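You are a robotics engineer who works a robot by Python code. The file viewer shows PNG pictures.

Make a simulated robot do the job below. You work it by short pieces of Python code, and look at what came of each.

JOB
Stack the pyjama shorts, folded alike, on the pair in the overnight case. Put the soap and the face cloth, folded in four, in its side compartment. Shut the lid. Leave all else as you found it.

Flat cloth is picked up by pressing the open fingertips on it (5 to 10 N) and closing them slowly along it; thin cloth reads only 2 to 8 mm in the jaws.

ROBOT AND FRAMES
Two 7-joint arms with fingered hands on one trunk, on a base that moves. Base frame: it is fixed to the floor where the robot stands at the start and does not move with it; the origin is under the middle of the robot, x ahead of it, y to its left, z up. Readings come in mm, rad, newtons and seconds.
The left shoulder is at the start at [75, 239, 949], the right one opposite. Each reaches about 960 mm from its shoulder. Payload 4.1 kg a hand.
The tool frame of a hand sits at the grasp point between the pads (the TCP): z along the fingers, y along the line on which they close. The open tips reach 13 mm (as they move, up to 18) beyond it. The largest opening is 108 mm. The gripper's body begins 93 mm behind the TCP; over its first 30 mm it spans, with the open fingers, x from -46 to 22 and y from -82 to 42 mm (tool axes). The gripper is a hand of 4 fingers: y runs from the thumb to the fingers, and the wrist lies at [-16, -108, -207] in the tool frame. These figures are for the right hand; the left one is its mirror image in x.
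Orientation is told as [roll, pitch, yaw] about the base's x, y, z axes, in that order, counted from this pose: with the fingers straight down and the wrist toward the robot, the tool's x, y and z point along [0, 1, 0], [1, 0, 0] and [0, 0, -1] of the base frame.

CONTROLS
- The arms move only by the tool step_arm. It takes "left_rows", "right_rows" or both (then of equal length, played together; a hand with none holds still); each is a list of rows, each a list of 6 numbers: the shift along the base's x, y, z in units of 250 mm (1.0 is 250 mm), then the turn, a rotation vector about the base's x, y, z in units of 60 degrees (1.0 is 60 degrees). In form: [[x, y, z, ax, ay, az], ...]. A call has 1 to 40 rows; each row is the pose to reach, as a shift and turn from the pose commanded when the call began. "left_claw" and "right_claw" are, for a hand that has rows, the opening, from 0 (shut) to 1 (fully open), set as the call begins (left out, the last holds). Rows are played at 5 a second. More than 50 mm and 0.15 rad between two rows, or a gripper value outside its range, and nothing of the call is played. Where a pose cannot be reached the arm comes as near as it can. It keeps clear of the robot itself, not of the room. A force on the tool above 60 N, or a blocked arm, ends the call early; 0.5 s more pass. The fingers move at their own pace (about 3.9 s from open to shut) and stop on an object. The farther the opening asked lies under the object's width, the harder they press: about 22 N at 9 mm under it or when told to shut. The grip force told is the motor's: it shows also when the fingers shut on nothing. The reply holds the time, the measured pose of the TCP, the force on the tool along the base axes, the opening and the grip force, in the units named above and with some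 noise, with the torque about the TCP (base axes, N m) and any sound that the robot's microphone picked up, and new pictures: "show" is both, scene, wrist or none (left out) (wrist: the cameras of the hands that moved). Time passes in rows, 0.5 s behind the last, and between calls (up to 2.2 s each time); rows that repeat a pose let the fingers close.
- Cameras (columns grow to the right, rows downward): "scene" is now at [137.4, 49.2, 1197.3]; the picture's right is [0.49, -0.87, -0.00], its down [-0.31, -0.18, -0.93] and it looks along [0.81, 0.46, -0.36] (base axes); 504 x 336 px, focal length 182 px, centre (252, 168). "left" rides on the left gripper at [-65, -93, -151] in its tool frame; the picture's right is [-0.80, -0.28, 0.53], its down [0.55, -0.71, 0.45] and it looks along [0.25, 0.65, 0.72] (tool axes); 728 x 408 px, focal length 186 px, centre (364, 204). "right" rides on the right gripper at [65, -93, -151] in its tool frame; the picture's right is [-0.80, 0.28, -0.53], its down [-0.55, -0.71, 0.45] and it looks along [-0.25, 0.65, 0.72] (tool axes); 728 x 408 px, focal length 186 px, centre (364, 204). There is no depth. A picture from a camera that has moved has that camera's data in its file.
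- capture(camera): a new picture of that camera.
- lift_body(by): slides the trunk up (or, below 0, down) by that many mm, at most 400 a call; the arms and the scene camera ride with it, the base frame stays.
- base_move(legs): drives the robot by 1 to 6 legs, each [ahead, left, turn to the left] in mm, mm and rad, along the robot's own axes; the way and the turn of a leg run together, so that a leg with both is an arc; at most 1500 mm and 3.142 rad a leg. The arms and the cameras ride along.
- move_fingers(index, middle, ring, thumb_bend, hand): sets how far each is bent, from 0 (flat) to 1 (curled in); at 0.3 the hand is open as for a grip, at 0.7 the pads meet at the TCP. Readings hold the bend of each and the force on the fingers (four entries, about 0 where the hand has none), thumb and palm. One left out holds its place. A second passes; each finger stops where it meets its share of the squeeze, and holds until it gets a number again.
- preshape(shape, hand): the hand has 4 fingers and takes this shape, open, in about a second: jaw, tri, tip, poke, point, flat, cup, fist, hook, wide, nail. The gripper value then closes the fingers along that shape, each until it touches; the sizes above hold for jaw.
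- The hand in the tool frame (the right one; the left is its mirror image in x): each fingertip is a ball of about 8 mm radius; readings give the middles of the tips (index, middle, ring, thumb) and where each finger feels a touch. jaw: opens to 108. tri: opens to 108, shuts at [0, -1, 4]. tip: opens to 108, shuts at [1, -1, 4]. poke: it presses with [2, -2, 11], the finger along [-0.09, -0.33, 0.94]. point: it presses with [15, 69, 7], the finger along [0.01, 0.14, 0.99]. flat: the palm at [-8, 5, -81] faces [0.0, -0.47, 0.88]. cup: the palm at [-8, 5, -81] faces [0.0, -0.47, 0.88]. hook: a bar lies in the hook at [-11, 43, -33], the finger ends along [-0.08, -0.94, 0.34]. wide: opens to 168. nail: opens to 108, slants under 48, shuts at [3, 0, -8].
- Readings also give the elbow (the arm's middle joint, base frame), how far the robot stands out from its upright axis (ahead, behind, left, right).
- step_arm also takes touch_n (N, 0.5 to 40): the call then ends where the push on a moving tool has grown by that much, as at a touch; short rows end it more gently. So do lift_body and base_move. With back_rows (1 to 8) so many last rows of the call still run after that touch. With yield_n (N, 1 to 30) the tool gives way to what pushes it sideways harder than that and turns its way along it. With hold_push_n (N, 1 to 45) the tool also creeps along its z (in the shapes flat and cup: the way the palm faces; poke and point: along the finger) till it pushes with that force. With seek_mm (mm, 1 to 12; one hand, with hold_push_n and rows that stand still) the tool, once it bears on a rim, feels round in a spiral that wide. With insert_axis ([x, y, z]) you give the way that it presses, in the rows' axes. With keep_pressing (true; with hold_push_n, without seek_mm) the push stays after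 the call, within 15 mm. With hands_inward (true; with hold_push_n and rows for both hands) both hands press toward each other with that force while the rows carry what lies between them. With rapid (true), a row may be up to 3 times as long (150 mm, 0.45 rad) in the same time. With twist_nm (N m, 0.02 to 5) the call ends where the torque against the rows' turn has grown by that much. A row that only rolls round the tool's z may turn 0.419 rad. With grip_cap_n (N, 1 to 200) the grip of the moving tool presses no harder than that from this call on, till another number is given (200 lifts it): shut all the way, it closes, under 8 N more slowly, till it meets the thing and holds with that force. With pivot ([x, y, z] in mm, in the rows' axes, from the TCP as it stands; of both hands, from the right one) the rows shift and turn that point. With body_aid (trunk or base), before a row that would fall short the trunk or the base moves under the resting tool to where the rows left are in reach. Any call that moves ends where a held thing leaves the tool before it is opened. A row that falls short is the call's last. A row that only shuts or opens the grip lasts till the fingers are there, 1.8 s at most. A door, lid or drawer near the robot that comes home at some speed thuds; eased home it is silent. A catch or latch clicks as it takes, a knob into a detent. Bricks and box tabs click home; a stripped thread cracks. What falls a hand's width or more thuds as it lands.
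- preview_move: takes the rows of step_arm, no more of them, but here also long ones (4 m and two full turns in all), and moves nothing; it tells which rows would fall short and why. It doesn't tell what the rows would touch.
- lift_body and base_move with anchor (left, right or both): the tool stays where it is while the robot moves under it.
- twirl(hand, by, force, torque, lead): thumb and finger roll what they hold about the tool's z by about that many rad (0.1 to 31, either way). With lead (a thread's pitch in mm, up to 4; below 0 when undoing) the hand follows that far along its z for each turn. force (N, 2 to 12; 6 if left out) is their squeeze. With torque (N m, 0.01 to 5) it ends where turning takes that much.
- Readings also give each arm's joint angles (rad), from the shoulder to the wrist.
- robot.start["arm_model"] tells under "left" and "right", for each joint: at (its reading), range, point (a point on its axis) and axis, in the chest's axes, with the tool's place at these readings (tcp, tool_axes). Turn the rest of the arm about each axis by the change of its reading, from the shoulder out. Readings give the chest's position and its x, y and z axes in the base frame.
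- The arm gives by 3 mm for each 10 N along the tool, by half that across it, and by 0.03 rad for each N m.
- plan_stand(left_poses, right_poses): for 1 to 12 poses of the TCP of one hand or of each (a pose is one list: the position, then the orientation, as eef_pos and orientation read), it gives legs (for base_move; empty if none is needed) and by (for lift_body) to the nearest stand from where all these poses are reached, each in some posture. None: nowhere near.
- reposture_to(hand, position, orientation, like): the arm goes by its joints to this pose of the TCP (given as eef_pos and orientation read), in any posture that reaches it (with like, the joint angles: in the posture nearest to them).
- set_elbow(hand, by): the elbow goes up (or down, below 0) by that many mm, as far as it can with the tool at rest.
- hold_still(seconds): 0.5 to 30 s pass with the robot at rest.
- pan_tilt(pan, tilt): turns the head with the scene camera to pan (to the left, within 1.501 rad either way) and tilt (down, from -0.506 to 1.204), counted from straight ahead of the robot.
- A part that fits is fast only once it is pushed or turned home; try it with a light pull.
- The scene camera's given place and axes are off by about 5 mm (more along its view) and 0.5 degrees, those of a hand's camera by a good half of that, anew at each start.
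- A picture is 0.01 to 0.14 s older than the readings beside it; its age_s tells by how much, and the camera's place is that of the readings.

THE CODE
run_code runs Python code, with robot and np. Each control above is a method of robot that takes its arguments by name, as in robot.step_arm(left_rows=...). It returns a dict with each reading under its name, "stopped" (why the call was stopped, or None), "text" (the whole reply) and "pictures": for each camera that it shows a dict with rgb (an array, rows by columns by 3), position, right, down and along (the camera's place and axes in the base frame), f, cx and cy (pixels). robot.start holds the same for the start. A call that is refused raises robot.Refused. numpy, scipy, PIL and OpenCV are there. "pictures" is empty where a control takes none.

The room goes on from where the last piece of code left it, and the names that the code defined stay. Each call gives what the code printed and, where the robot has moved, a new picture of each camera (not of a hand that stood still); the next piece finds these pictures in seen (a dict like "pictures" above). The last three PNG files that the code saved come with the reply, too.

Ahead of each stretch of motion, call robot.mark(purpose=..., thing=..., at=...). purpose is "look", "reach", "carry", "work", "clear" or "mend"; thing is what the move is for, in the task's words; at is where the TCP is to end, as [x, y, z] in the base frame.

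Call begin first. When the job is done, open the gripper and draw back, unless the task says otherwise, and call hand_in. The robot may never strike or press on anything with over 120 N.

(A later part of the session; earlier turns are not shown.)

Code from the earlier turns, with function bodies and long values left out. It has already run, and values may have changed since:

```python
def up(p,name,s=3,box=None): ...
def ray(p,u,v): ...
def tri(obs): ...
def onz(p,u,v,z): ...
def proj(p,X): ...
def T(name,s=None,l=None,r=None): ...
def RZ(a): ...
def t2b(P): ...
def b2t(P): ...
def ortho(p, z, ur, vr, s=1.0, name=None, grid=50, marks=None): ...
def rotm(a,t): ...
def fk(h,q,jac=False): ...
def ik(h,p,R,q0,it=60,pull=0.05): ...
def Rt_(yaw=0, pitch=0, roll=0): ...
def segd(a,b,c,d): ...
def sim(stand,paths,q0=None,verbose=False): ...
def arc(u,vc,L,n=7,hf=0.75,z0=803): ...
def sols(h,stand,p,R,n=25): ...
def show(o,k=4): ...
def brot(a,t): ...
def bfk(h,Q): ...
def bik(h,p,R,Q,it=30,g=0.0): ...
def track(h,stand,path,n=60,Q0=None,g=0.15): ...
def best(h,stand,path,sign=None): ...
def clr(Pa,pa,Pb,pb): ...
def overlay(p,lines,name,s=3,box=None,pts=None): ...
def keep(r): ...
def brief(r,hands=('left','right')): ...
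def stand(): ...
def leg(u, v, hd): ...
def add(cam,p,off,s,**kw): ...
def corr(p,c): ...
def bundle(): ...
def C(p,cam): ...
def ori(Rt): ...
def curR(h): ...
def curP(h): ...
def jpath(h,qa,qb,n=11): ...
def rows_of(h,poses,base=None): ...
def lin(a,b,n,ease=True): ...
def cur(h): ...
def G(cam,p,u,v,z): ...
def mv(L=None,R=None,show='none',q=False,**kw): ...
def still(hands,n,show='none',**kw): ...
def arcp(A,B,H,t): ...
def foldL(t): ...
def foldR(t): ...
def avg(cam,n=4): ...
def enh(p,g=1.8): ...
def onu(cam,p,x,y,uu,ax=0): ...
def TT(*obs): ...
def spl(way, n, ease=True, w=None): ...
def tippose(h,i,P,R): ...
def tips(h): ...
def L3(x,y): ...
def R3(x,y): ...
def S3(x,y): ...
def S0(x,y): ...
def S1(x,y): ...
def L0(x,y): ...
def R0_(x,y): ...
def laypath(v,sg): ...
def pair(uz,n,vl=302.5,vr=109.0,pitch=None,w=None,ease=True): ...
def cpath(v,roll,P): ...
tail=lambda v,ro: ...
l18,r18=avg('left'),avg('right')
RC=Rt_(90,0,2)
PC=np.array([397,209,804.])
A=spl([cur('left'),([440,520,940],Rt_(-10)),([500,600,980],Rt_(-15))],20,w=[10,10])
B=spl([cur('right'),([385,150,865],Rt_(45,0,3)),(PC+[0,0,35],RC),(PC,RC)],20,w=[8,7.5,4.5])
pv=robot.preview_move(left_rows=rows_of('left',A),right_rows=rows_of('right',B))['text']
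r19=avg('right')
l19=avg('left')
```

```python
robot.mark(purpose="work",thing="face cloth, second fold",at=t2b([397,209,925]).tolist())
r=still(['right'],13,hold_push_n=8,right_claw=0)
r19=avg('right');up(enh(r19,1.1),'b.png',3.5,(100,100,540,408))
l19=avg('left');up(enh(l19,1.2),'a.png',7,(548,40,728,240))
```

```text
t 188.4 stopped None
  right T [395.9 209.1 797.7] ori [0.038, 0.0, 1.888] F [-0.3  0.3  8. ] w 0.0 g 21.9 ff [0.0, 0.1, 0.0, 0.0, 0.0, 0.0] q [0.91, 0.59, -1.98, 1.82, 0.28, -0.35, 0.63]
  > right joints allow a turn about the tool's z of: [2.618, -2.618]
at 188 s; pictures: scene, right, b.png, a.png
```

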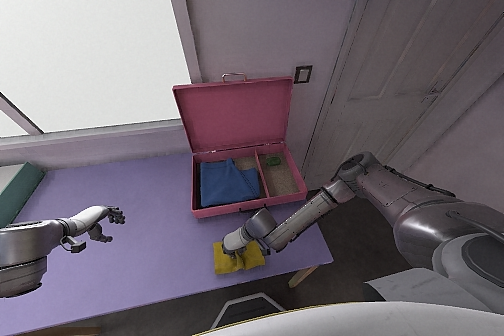

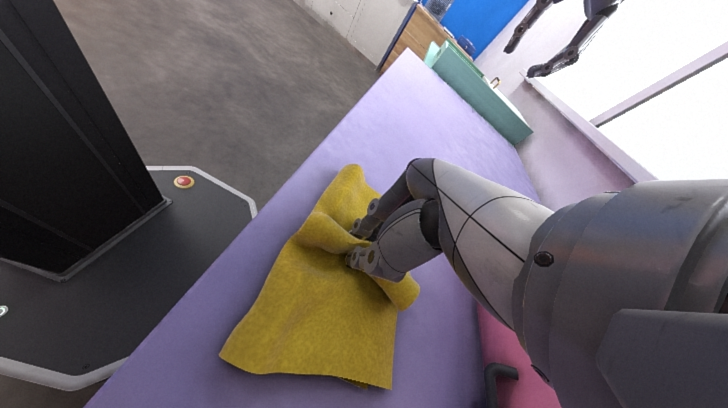

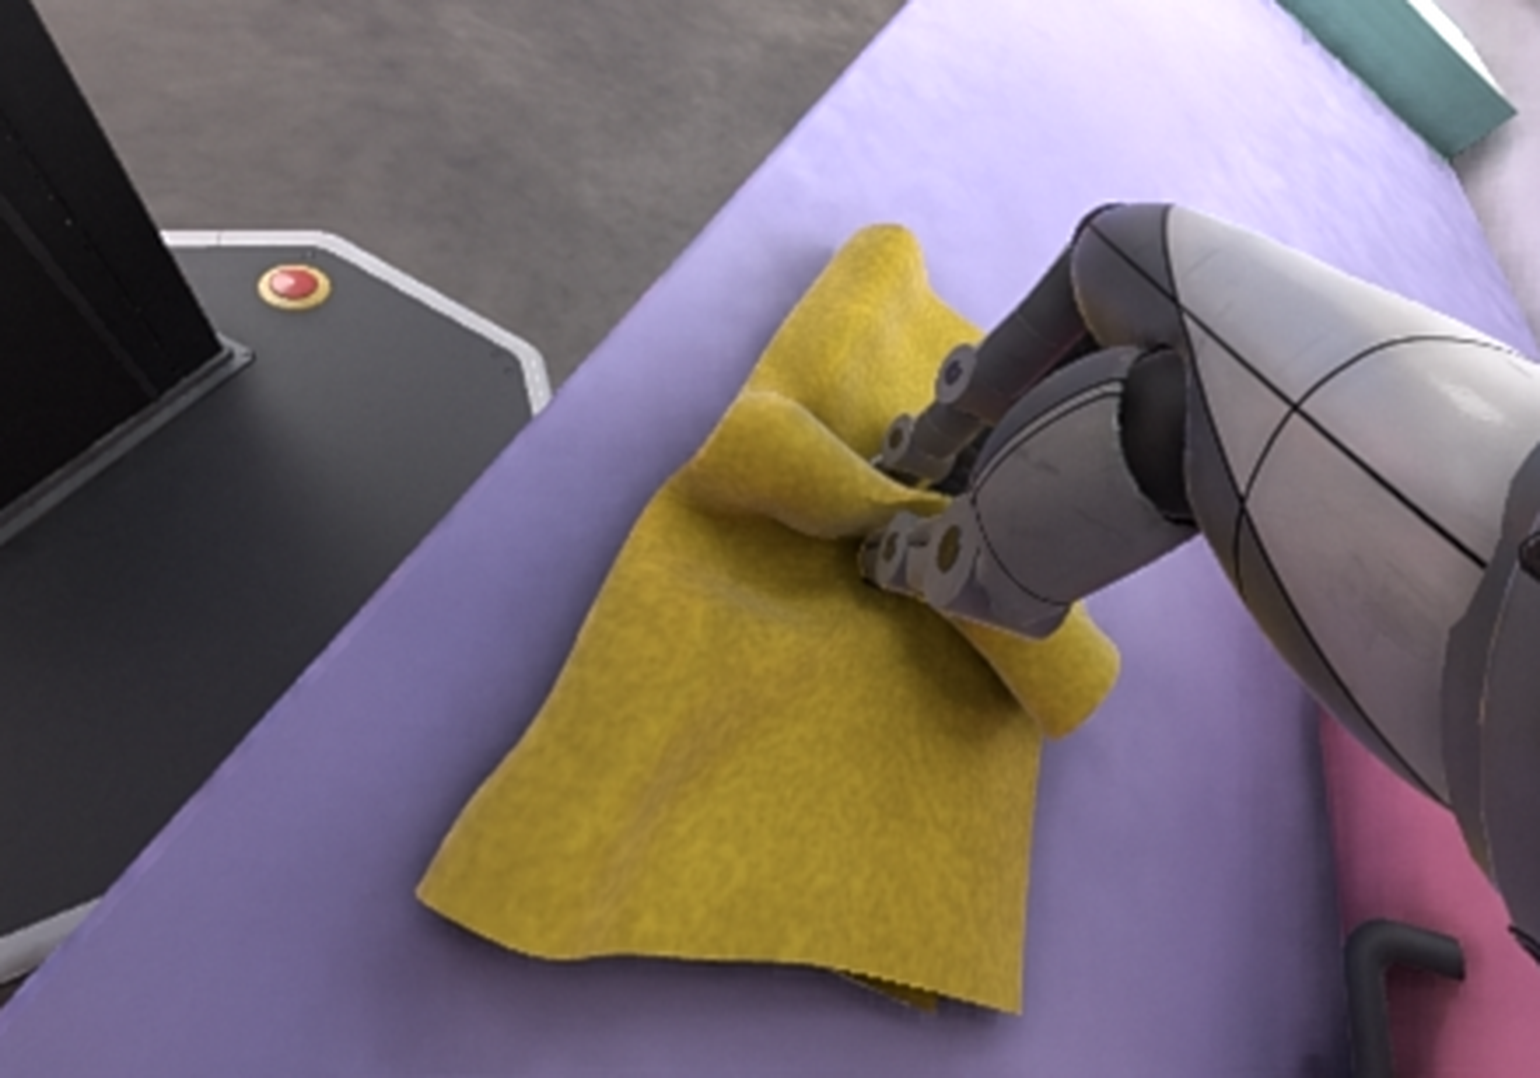

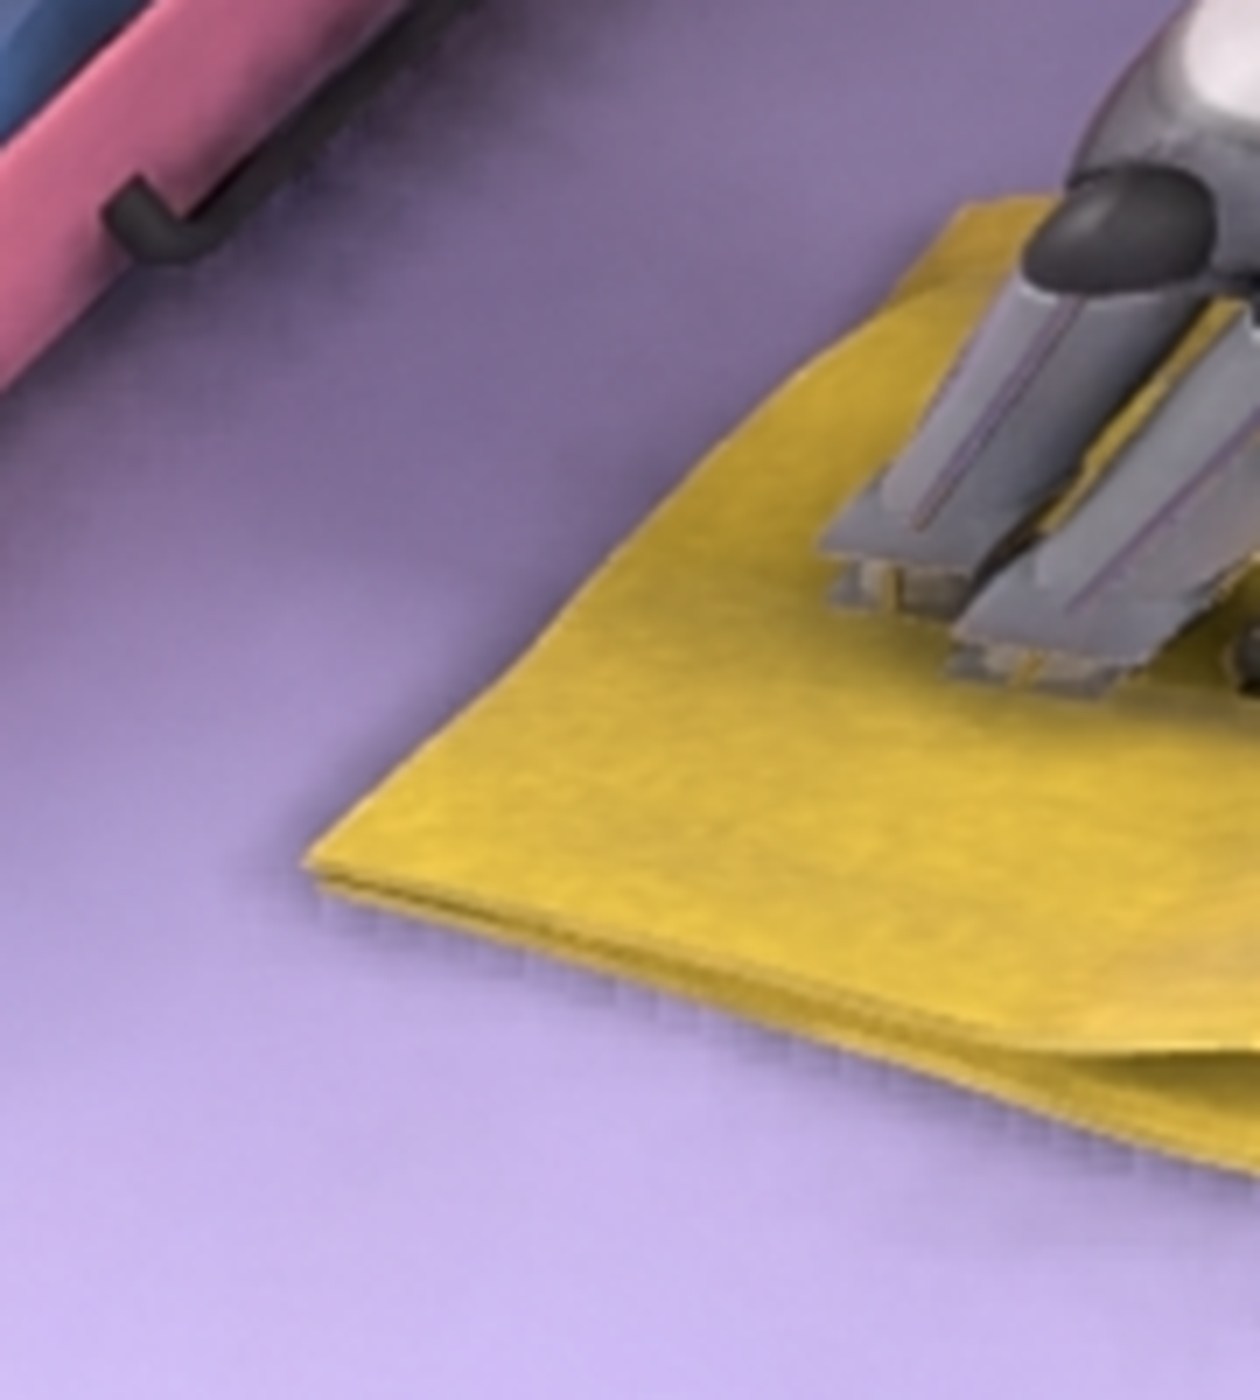

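```python
robot.mark(purpose="carry",thing="face cloth",at=t2b([650,-78,815]).tolist())
r=mv(None,spl([cur('right'),([398,209,900],Rt_(90,0,2)),([420,195,960],Rt_(80,0,1))],13))
r19=avg('right');up(enh(r19,1.1),'b.png',4,(200,130,520,408))
l19=avg('left');up(enh(l19,1.2),'a.png',5,(500,0,728,240));s19=avg('scene');up(enh(s19,1.5),'c.png',10,(180,180,300,290))
```

```text
t 191.5 stopped None
  right T [420.4 194.4 957.7] ori [0.023, 0.003, 1.712] F [-1.1  0.8 -1.3] w 0.0 g 22.0 ff [0.0, 0.1, 0.0, 0.0, 0.0, 0.0] q [1.11, 0.8, -1.88, 2.25, 0.34, -0.62, 0.82]
  > right joints allow a turn about the tool's z of: [1.571, -2.443]
at 192 s; pictures: scene, right, b.png, a.png, c.png
```

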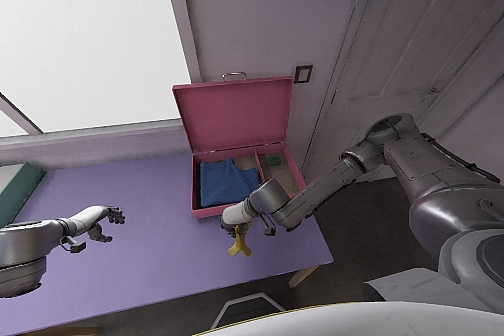

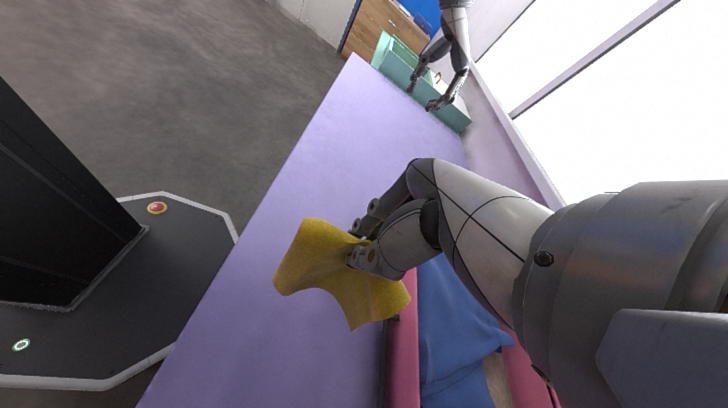

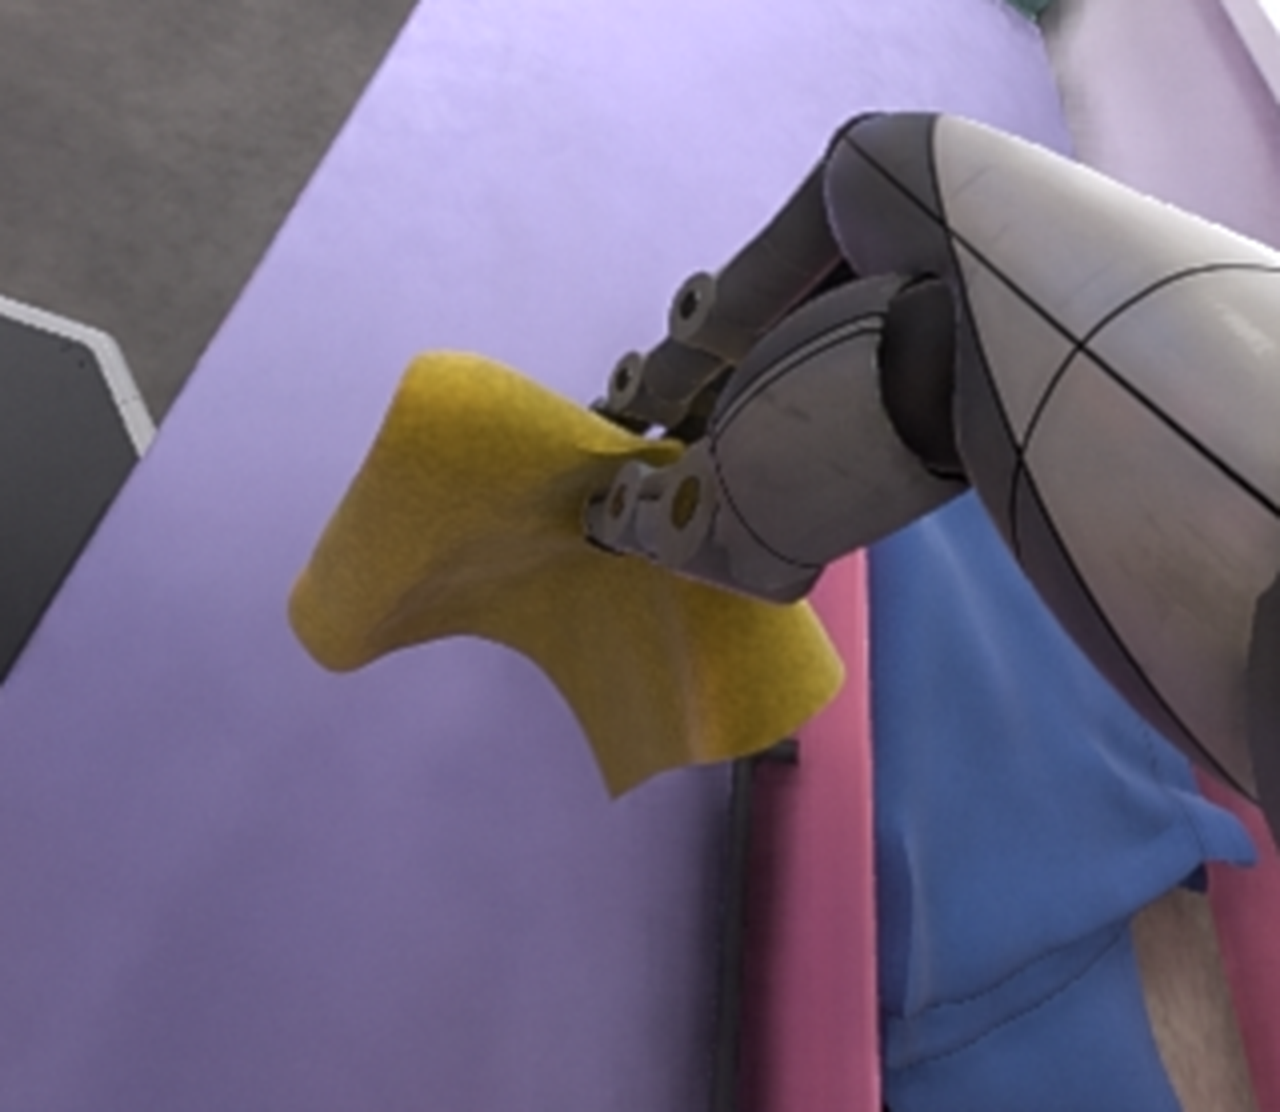

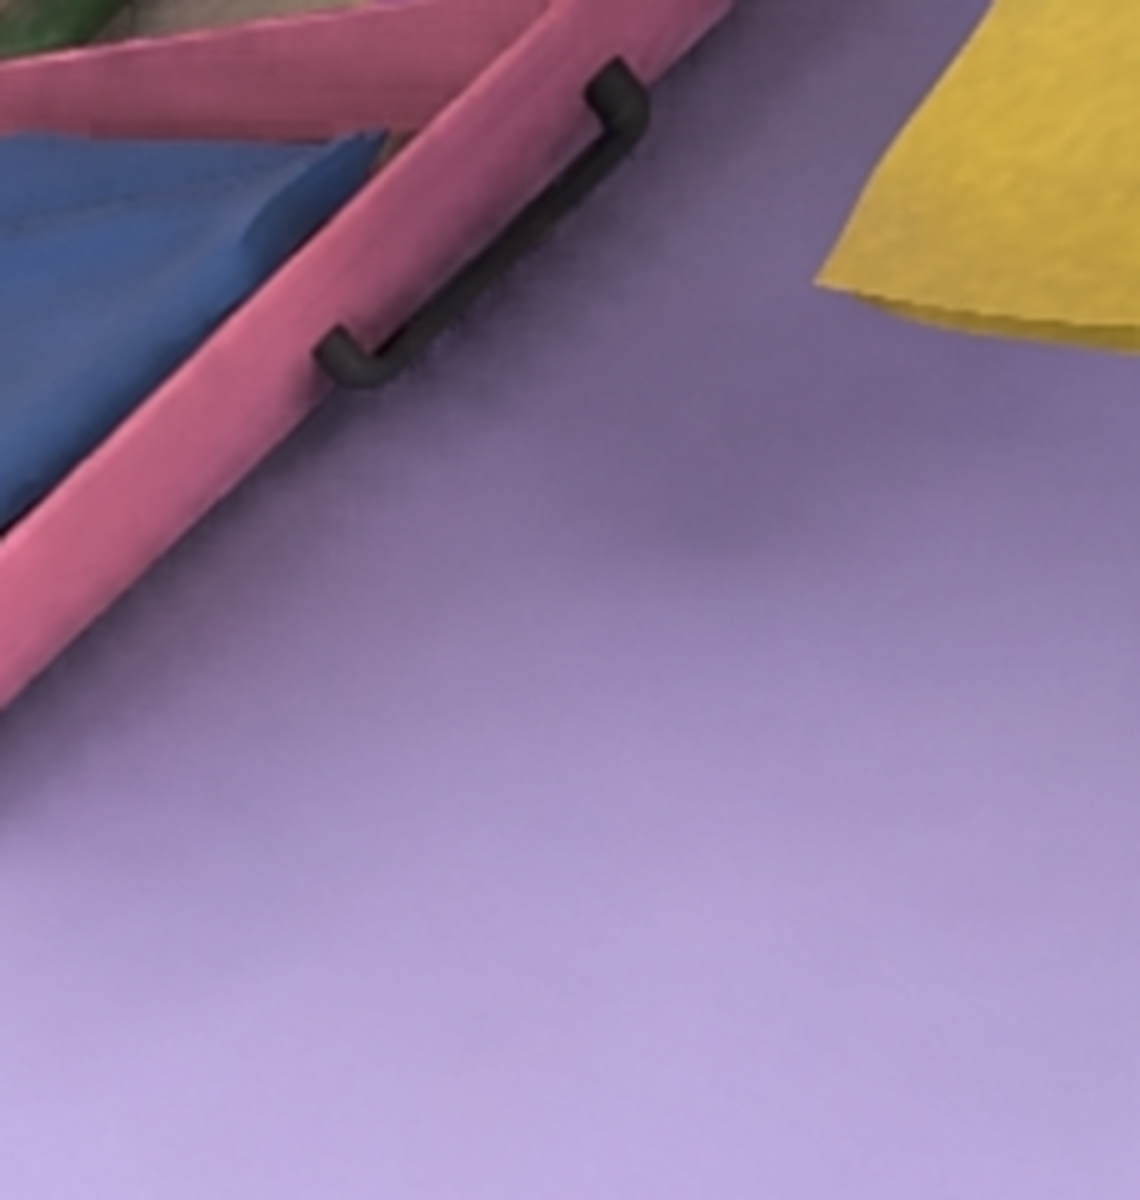

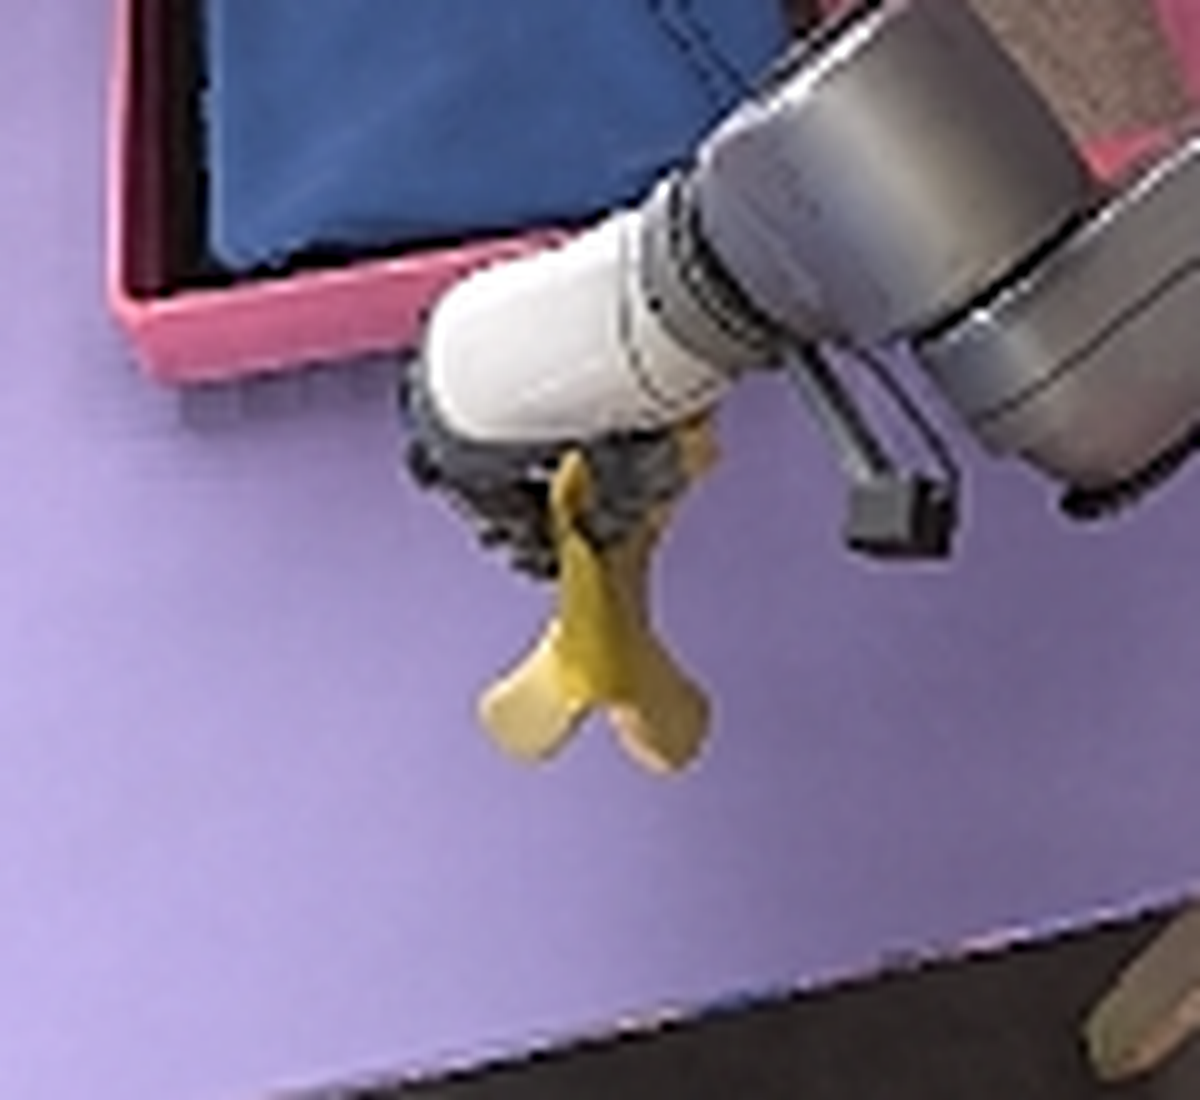

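```python
VC=-78
B1=spl([cur('right'),([530,90,998],Rt_(48)),([730,-60,998],Rt_(6,8)),([805,VC,965],Rt_(0,14)),([812,VC,912],Rt_(0,15))],25,w=[7,8,4,4])
B2=spl([B1[-1],([795,VC,892],Rt_(0,15)),([745,VC,862],Rt_(0,12))],8)
B3=spl([B2[-1],([700,VC,840],Rt_(0,5)),([657,VC,819],Rt_(0,0))],9)
pv=robot.preview_move(right_rows=rows_of('right',B1+B2+B3[::2]))['text'];print(pv)
if pv.startswith('every row'): r=mv(None,B1+B2)
r19=avg('right');up(enh(r19,1.2),'b.png',4,(200,130,520,408));s19=avg('scene');up(enh(s19,1.6),'c.png',12,(235,130,335,220))
```

```text
every row is in reach
right fingertips at the last pose, as now bent (base frame): [[649.0, 139.0, 814.0], [657.0, 120.0, 814.0], [659.0, 103.0, 819.0], [634.0, 124.0, 815.0]]
t 199.8 stopped None
  right T [745.  -78.5 861.3] ori [-0.007, -0.211, 0.309] F [ 1.2  0.  -1. ] w 0.0 g 21.7 ff [0.0, 0.0, 0.0, 0.0, 0.1, 0.0] q [0.68, 0.82, -1.33, 1.39, -0.07, -0.66, 1.64]
  > right joints allow a turn about the tool's z of: [2.443, -1.92]
at 200 s; pictures: scene, right, b.png, c.png
```

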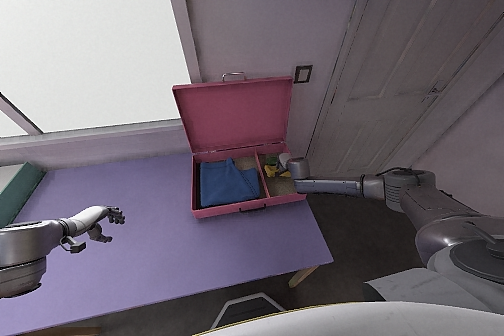

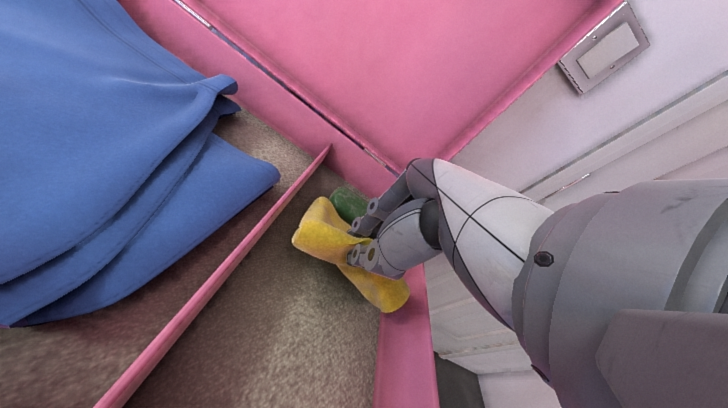

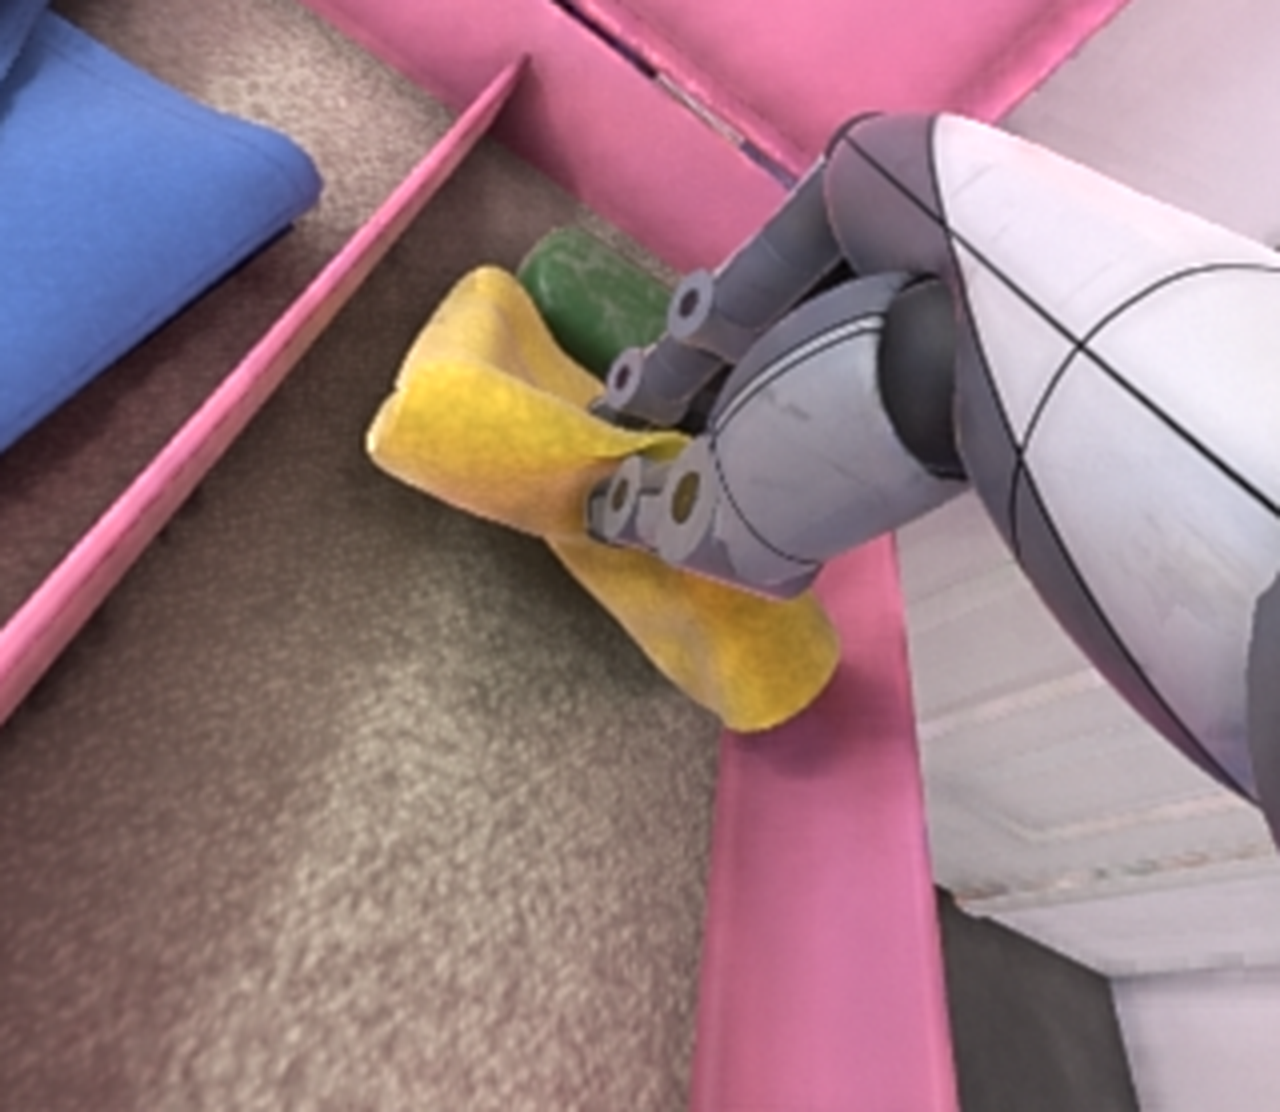

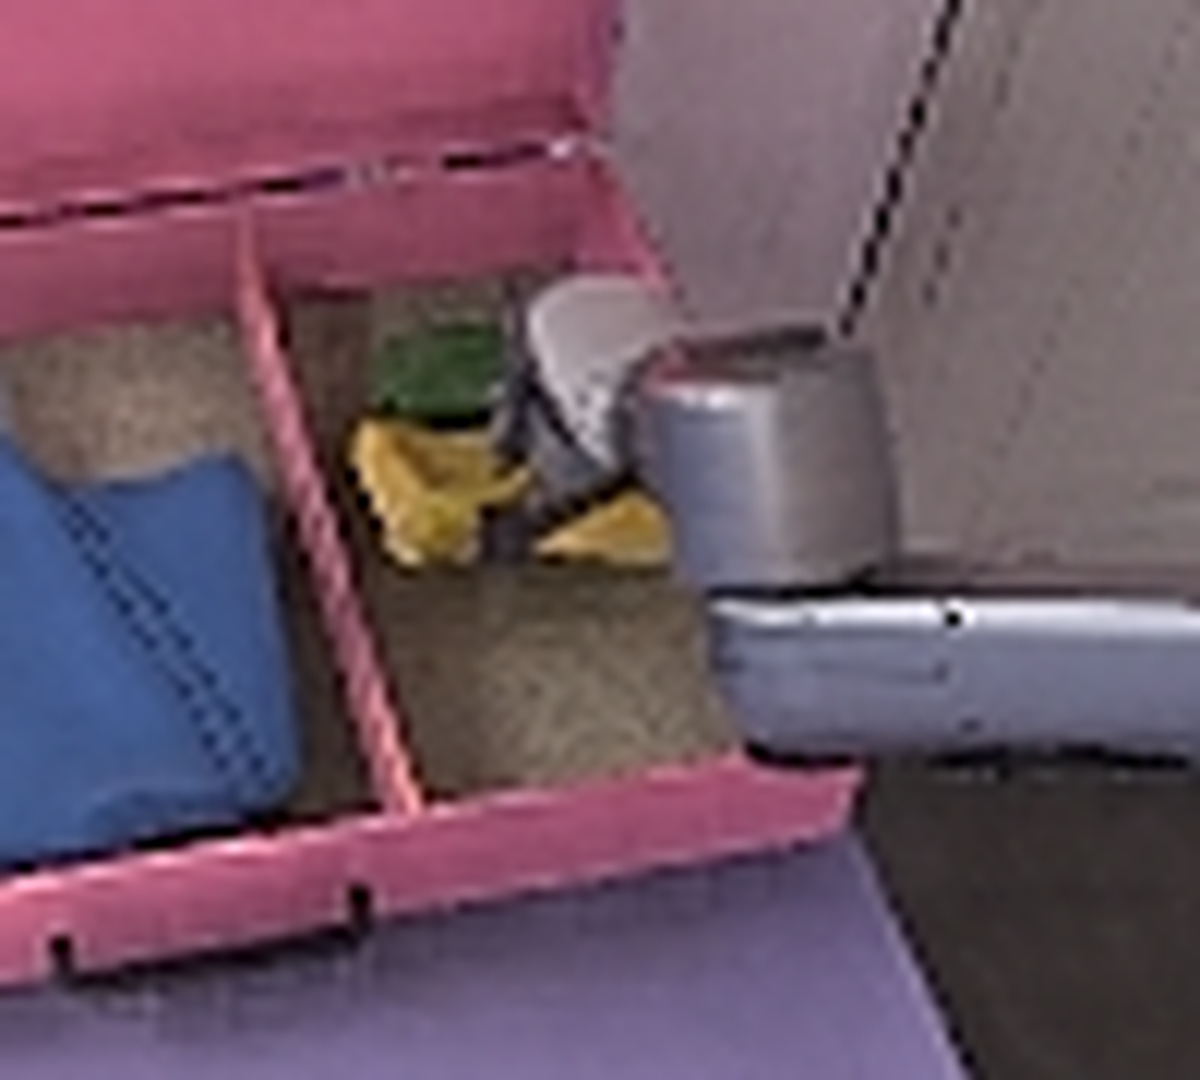

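```python
B3=spl([cur('right'),([700,VC+1,838],Rt_(0,5)),([657,VC+2,818],Rt_(0,0))],9)
r=mv(None,B3)
r19=avg('right');up(enh(r19,1.4),'b.png',4,(200,130,520,408));s19=avg('scene');up(enh(s19,1.6),'c.png',12,(235,130,335,220))
```

```text
t 202.1 stopped None
  right T [656.6 -75.5 819.3] ori [0.007, 0.0, 0.314] F [ 0.9 -0.1  0.2] w 0.0 g 22.0 ff [0.0, 0.0, 0.0, 0.1, 0.1, 0.0] q [0.66, 0.89, -1.44, 1.55, 0.12, -0.73, 1.58]
  > right joints allow a turn about the tool's z of: [2.618, -2.094]
at 202 s; pictures: scene, right, b.png, c.png
```

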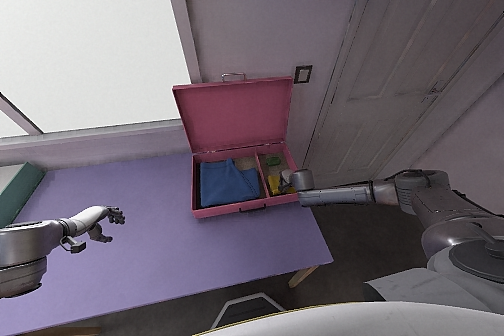

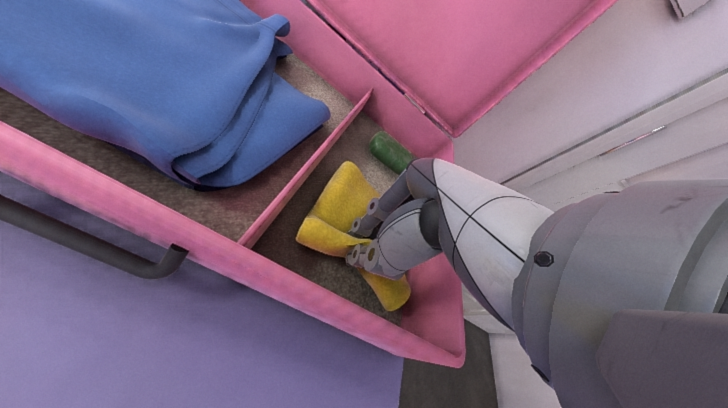

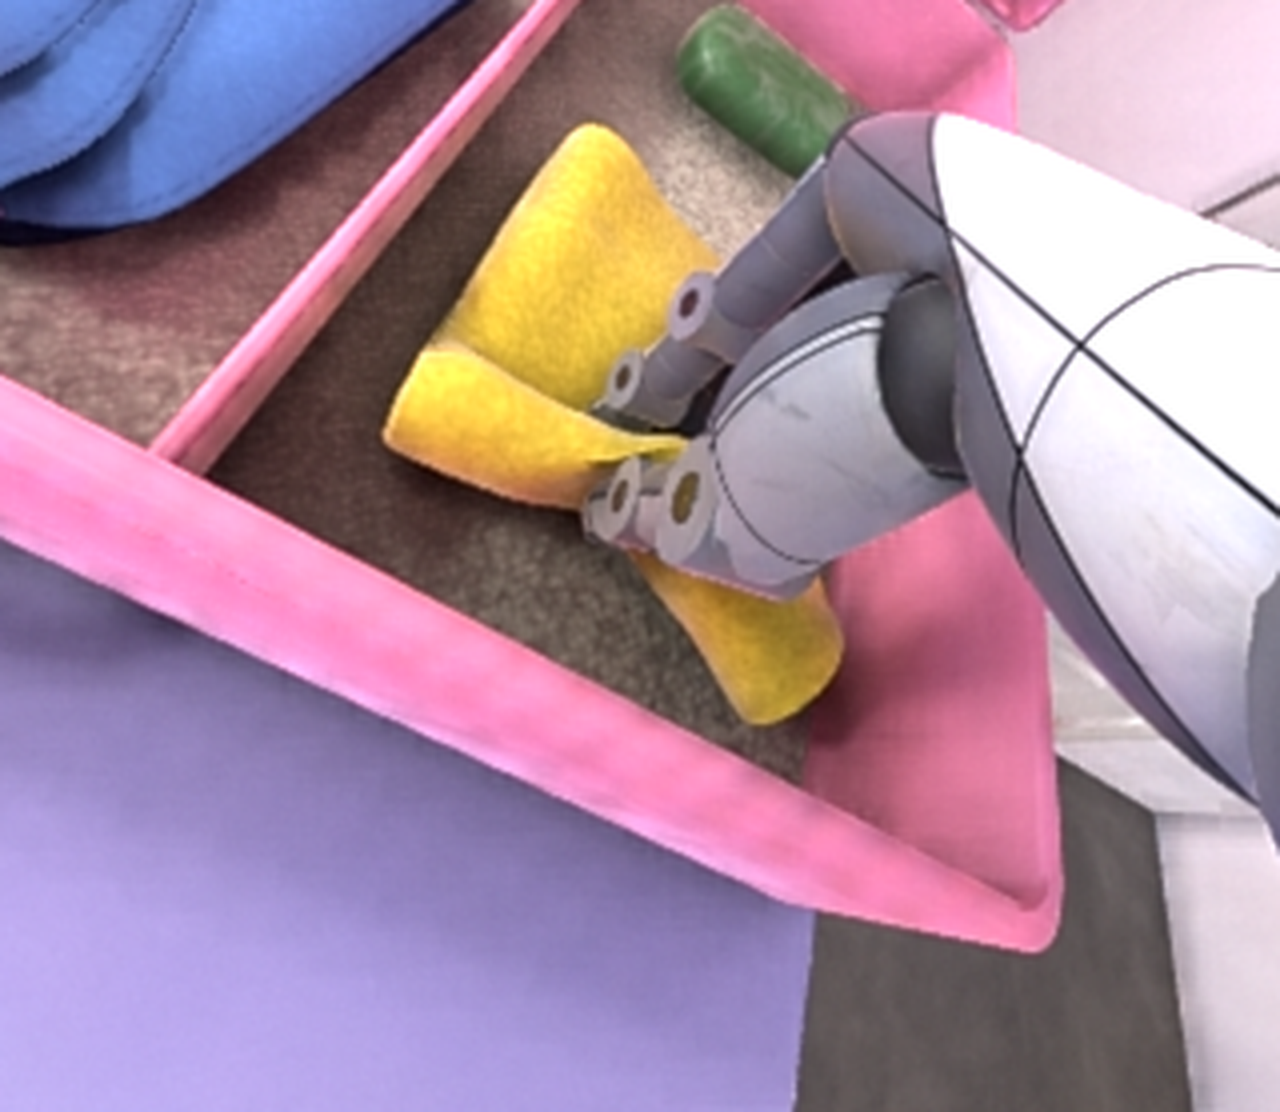

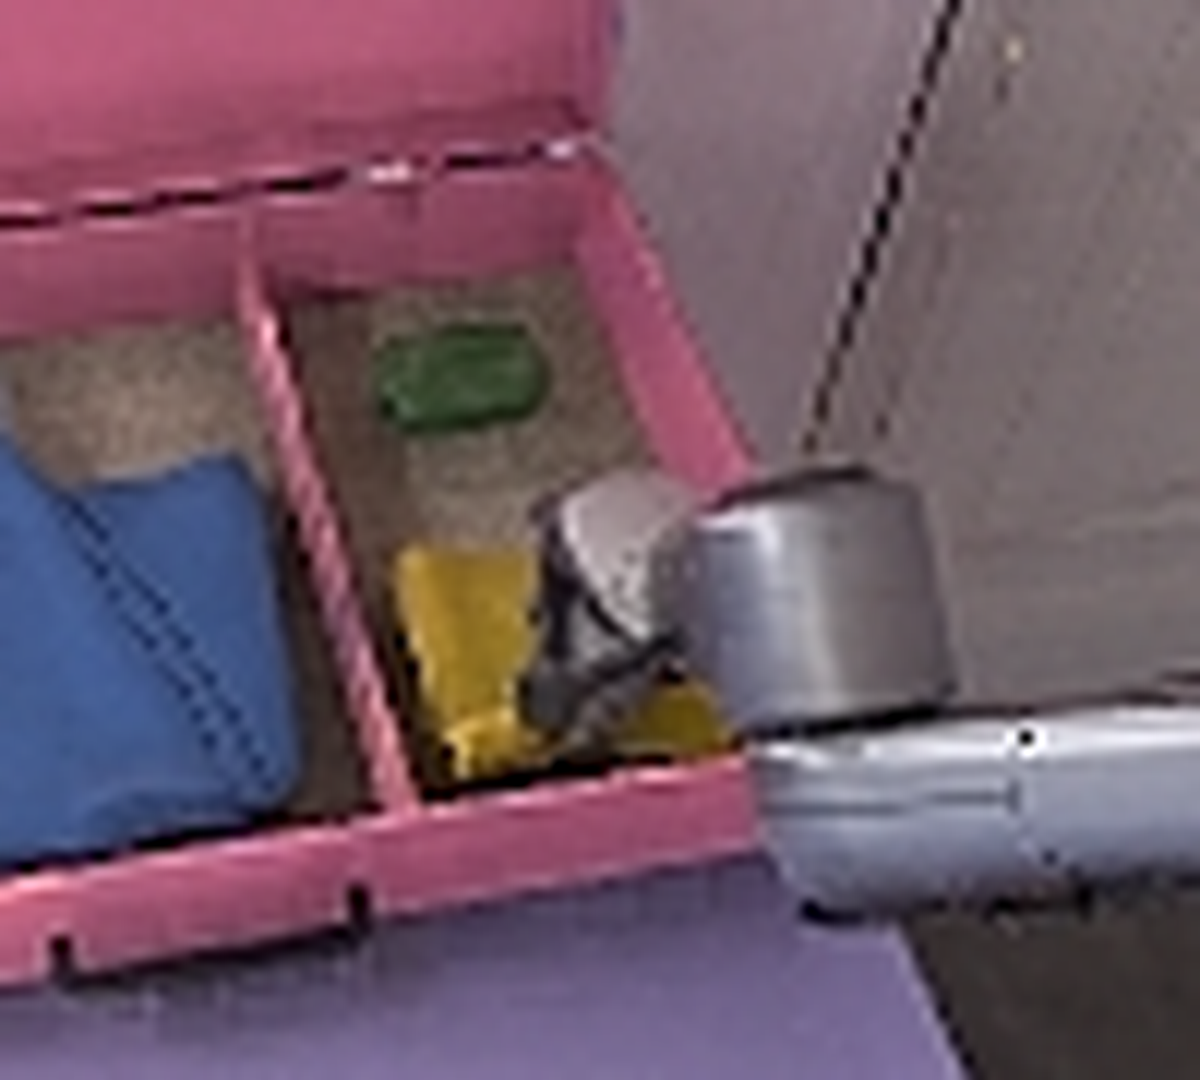

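```python
robot.mark(purpose="clear",thing="face cloth",at=t2b([670,-60,930]).tolist())
B=spl([cur('right'),([658,-76,823],Rt_(0)),([656,-76,845],Rt_(0)),([670,-60,930],Rt_(0))],14,w=[6,3,5],ease=False)
r=mv(None,B,right_claw=0.3)
r20=avg('right');up(enh(r20,1.4),'b.png',6,(250,170,480,380));s20=avg('scene');up(enh(s20,1.6),'c.png',12,(235,130,335,220))
```

```text
t 205.4 stopped None
  right T [671.  -60.2 928.8] ori [-0.005, -0.005, 0.314] F [ 0.9 -0.5 -1.3] w 31.9 g 0.0 ff [0.0, 0.1, 0.0, 0.0, 0.1, 0.0] q [0.82, 1.02, -1.46, 1.83, 0.3, -0.92, 1.54]
  > right joints allow a turn about the tool's z of: [2.094, -6.283]
at 205 s; pictures: scene, right, b.png, c.png
```

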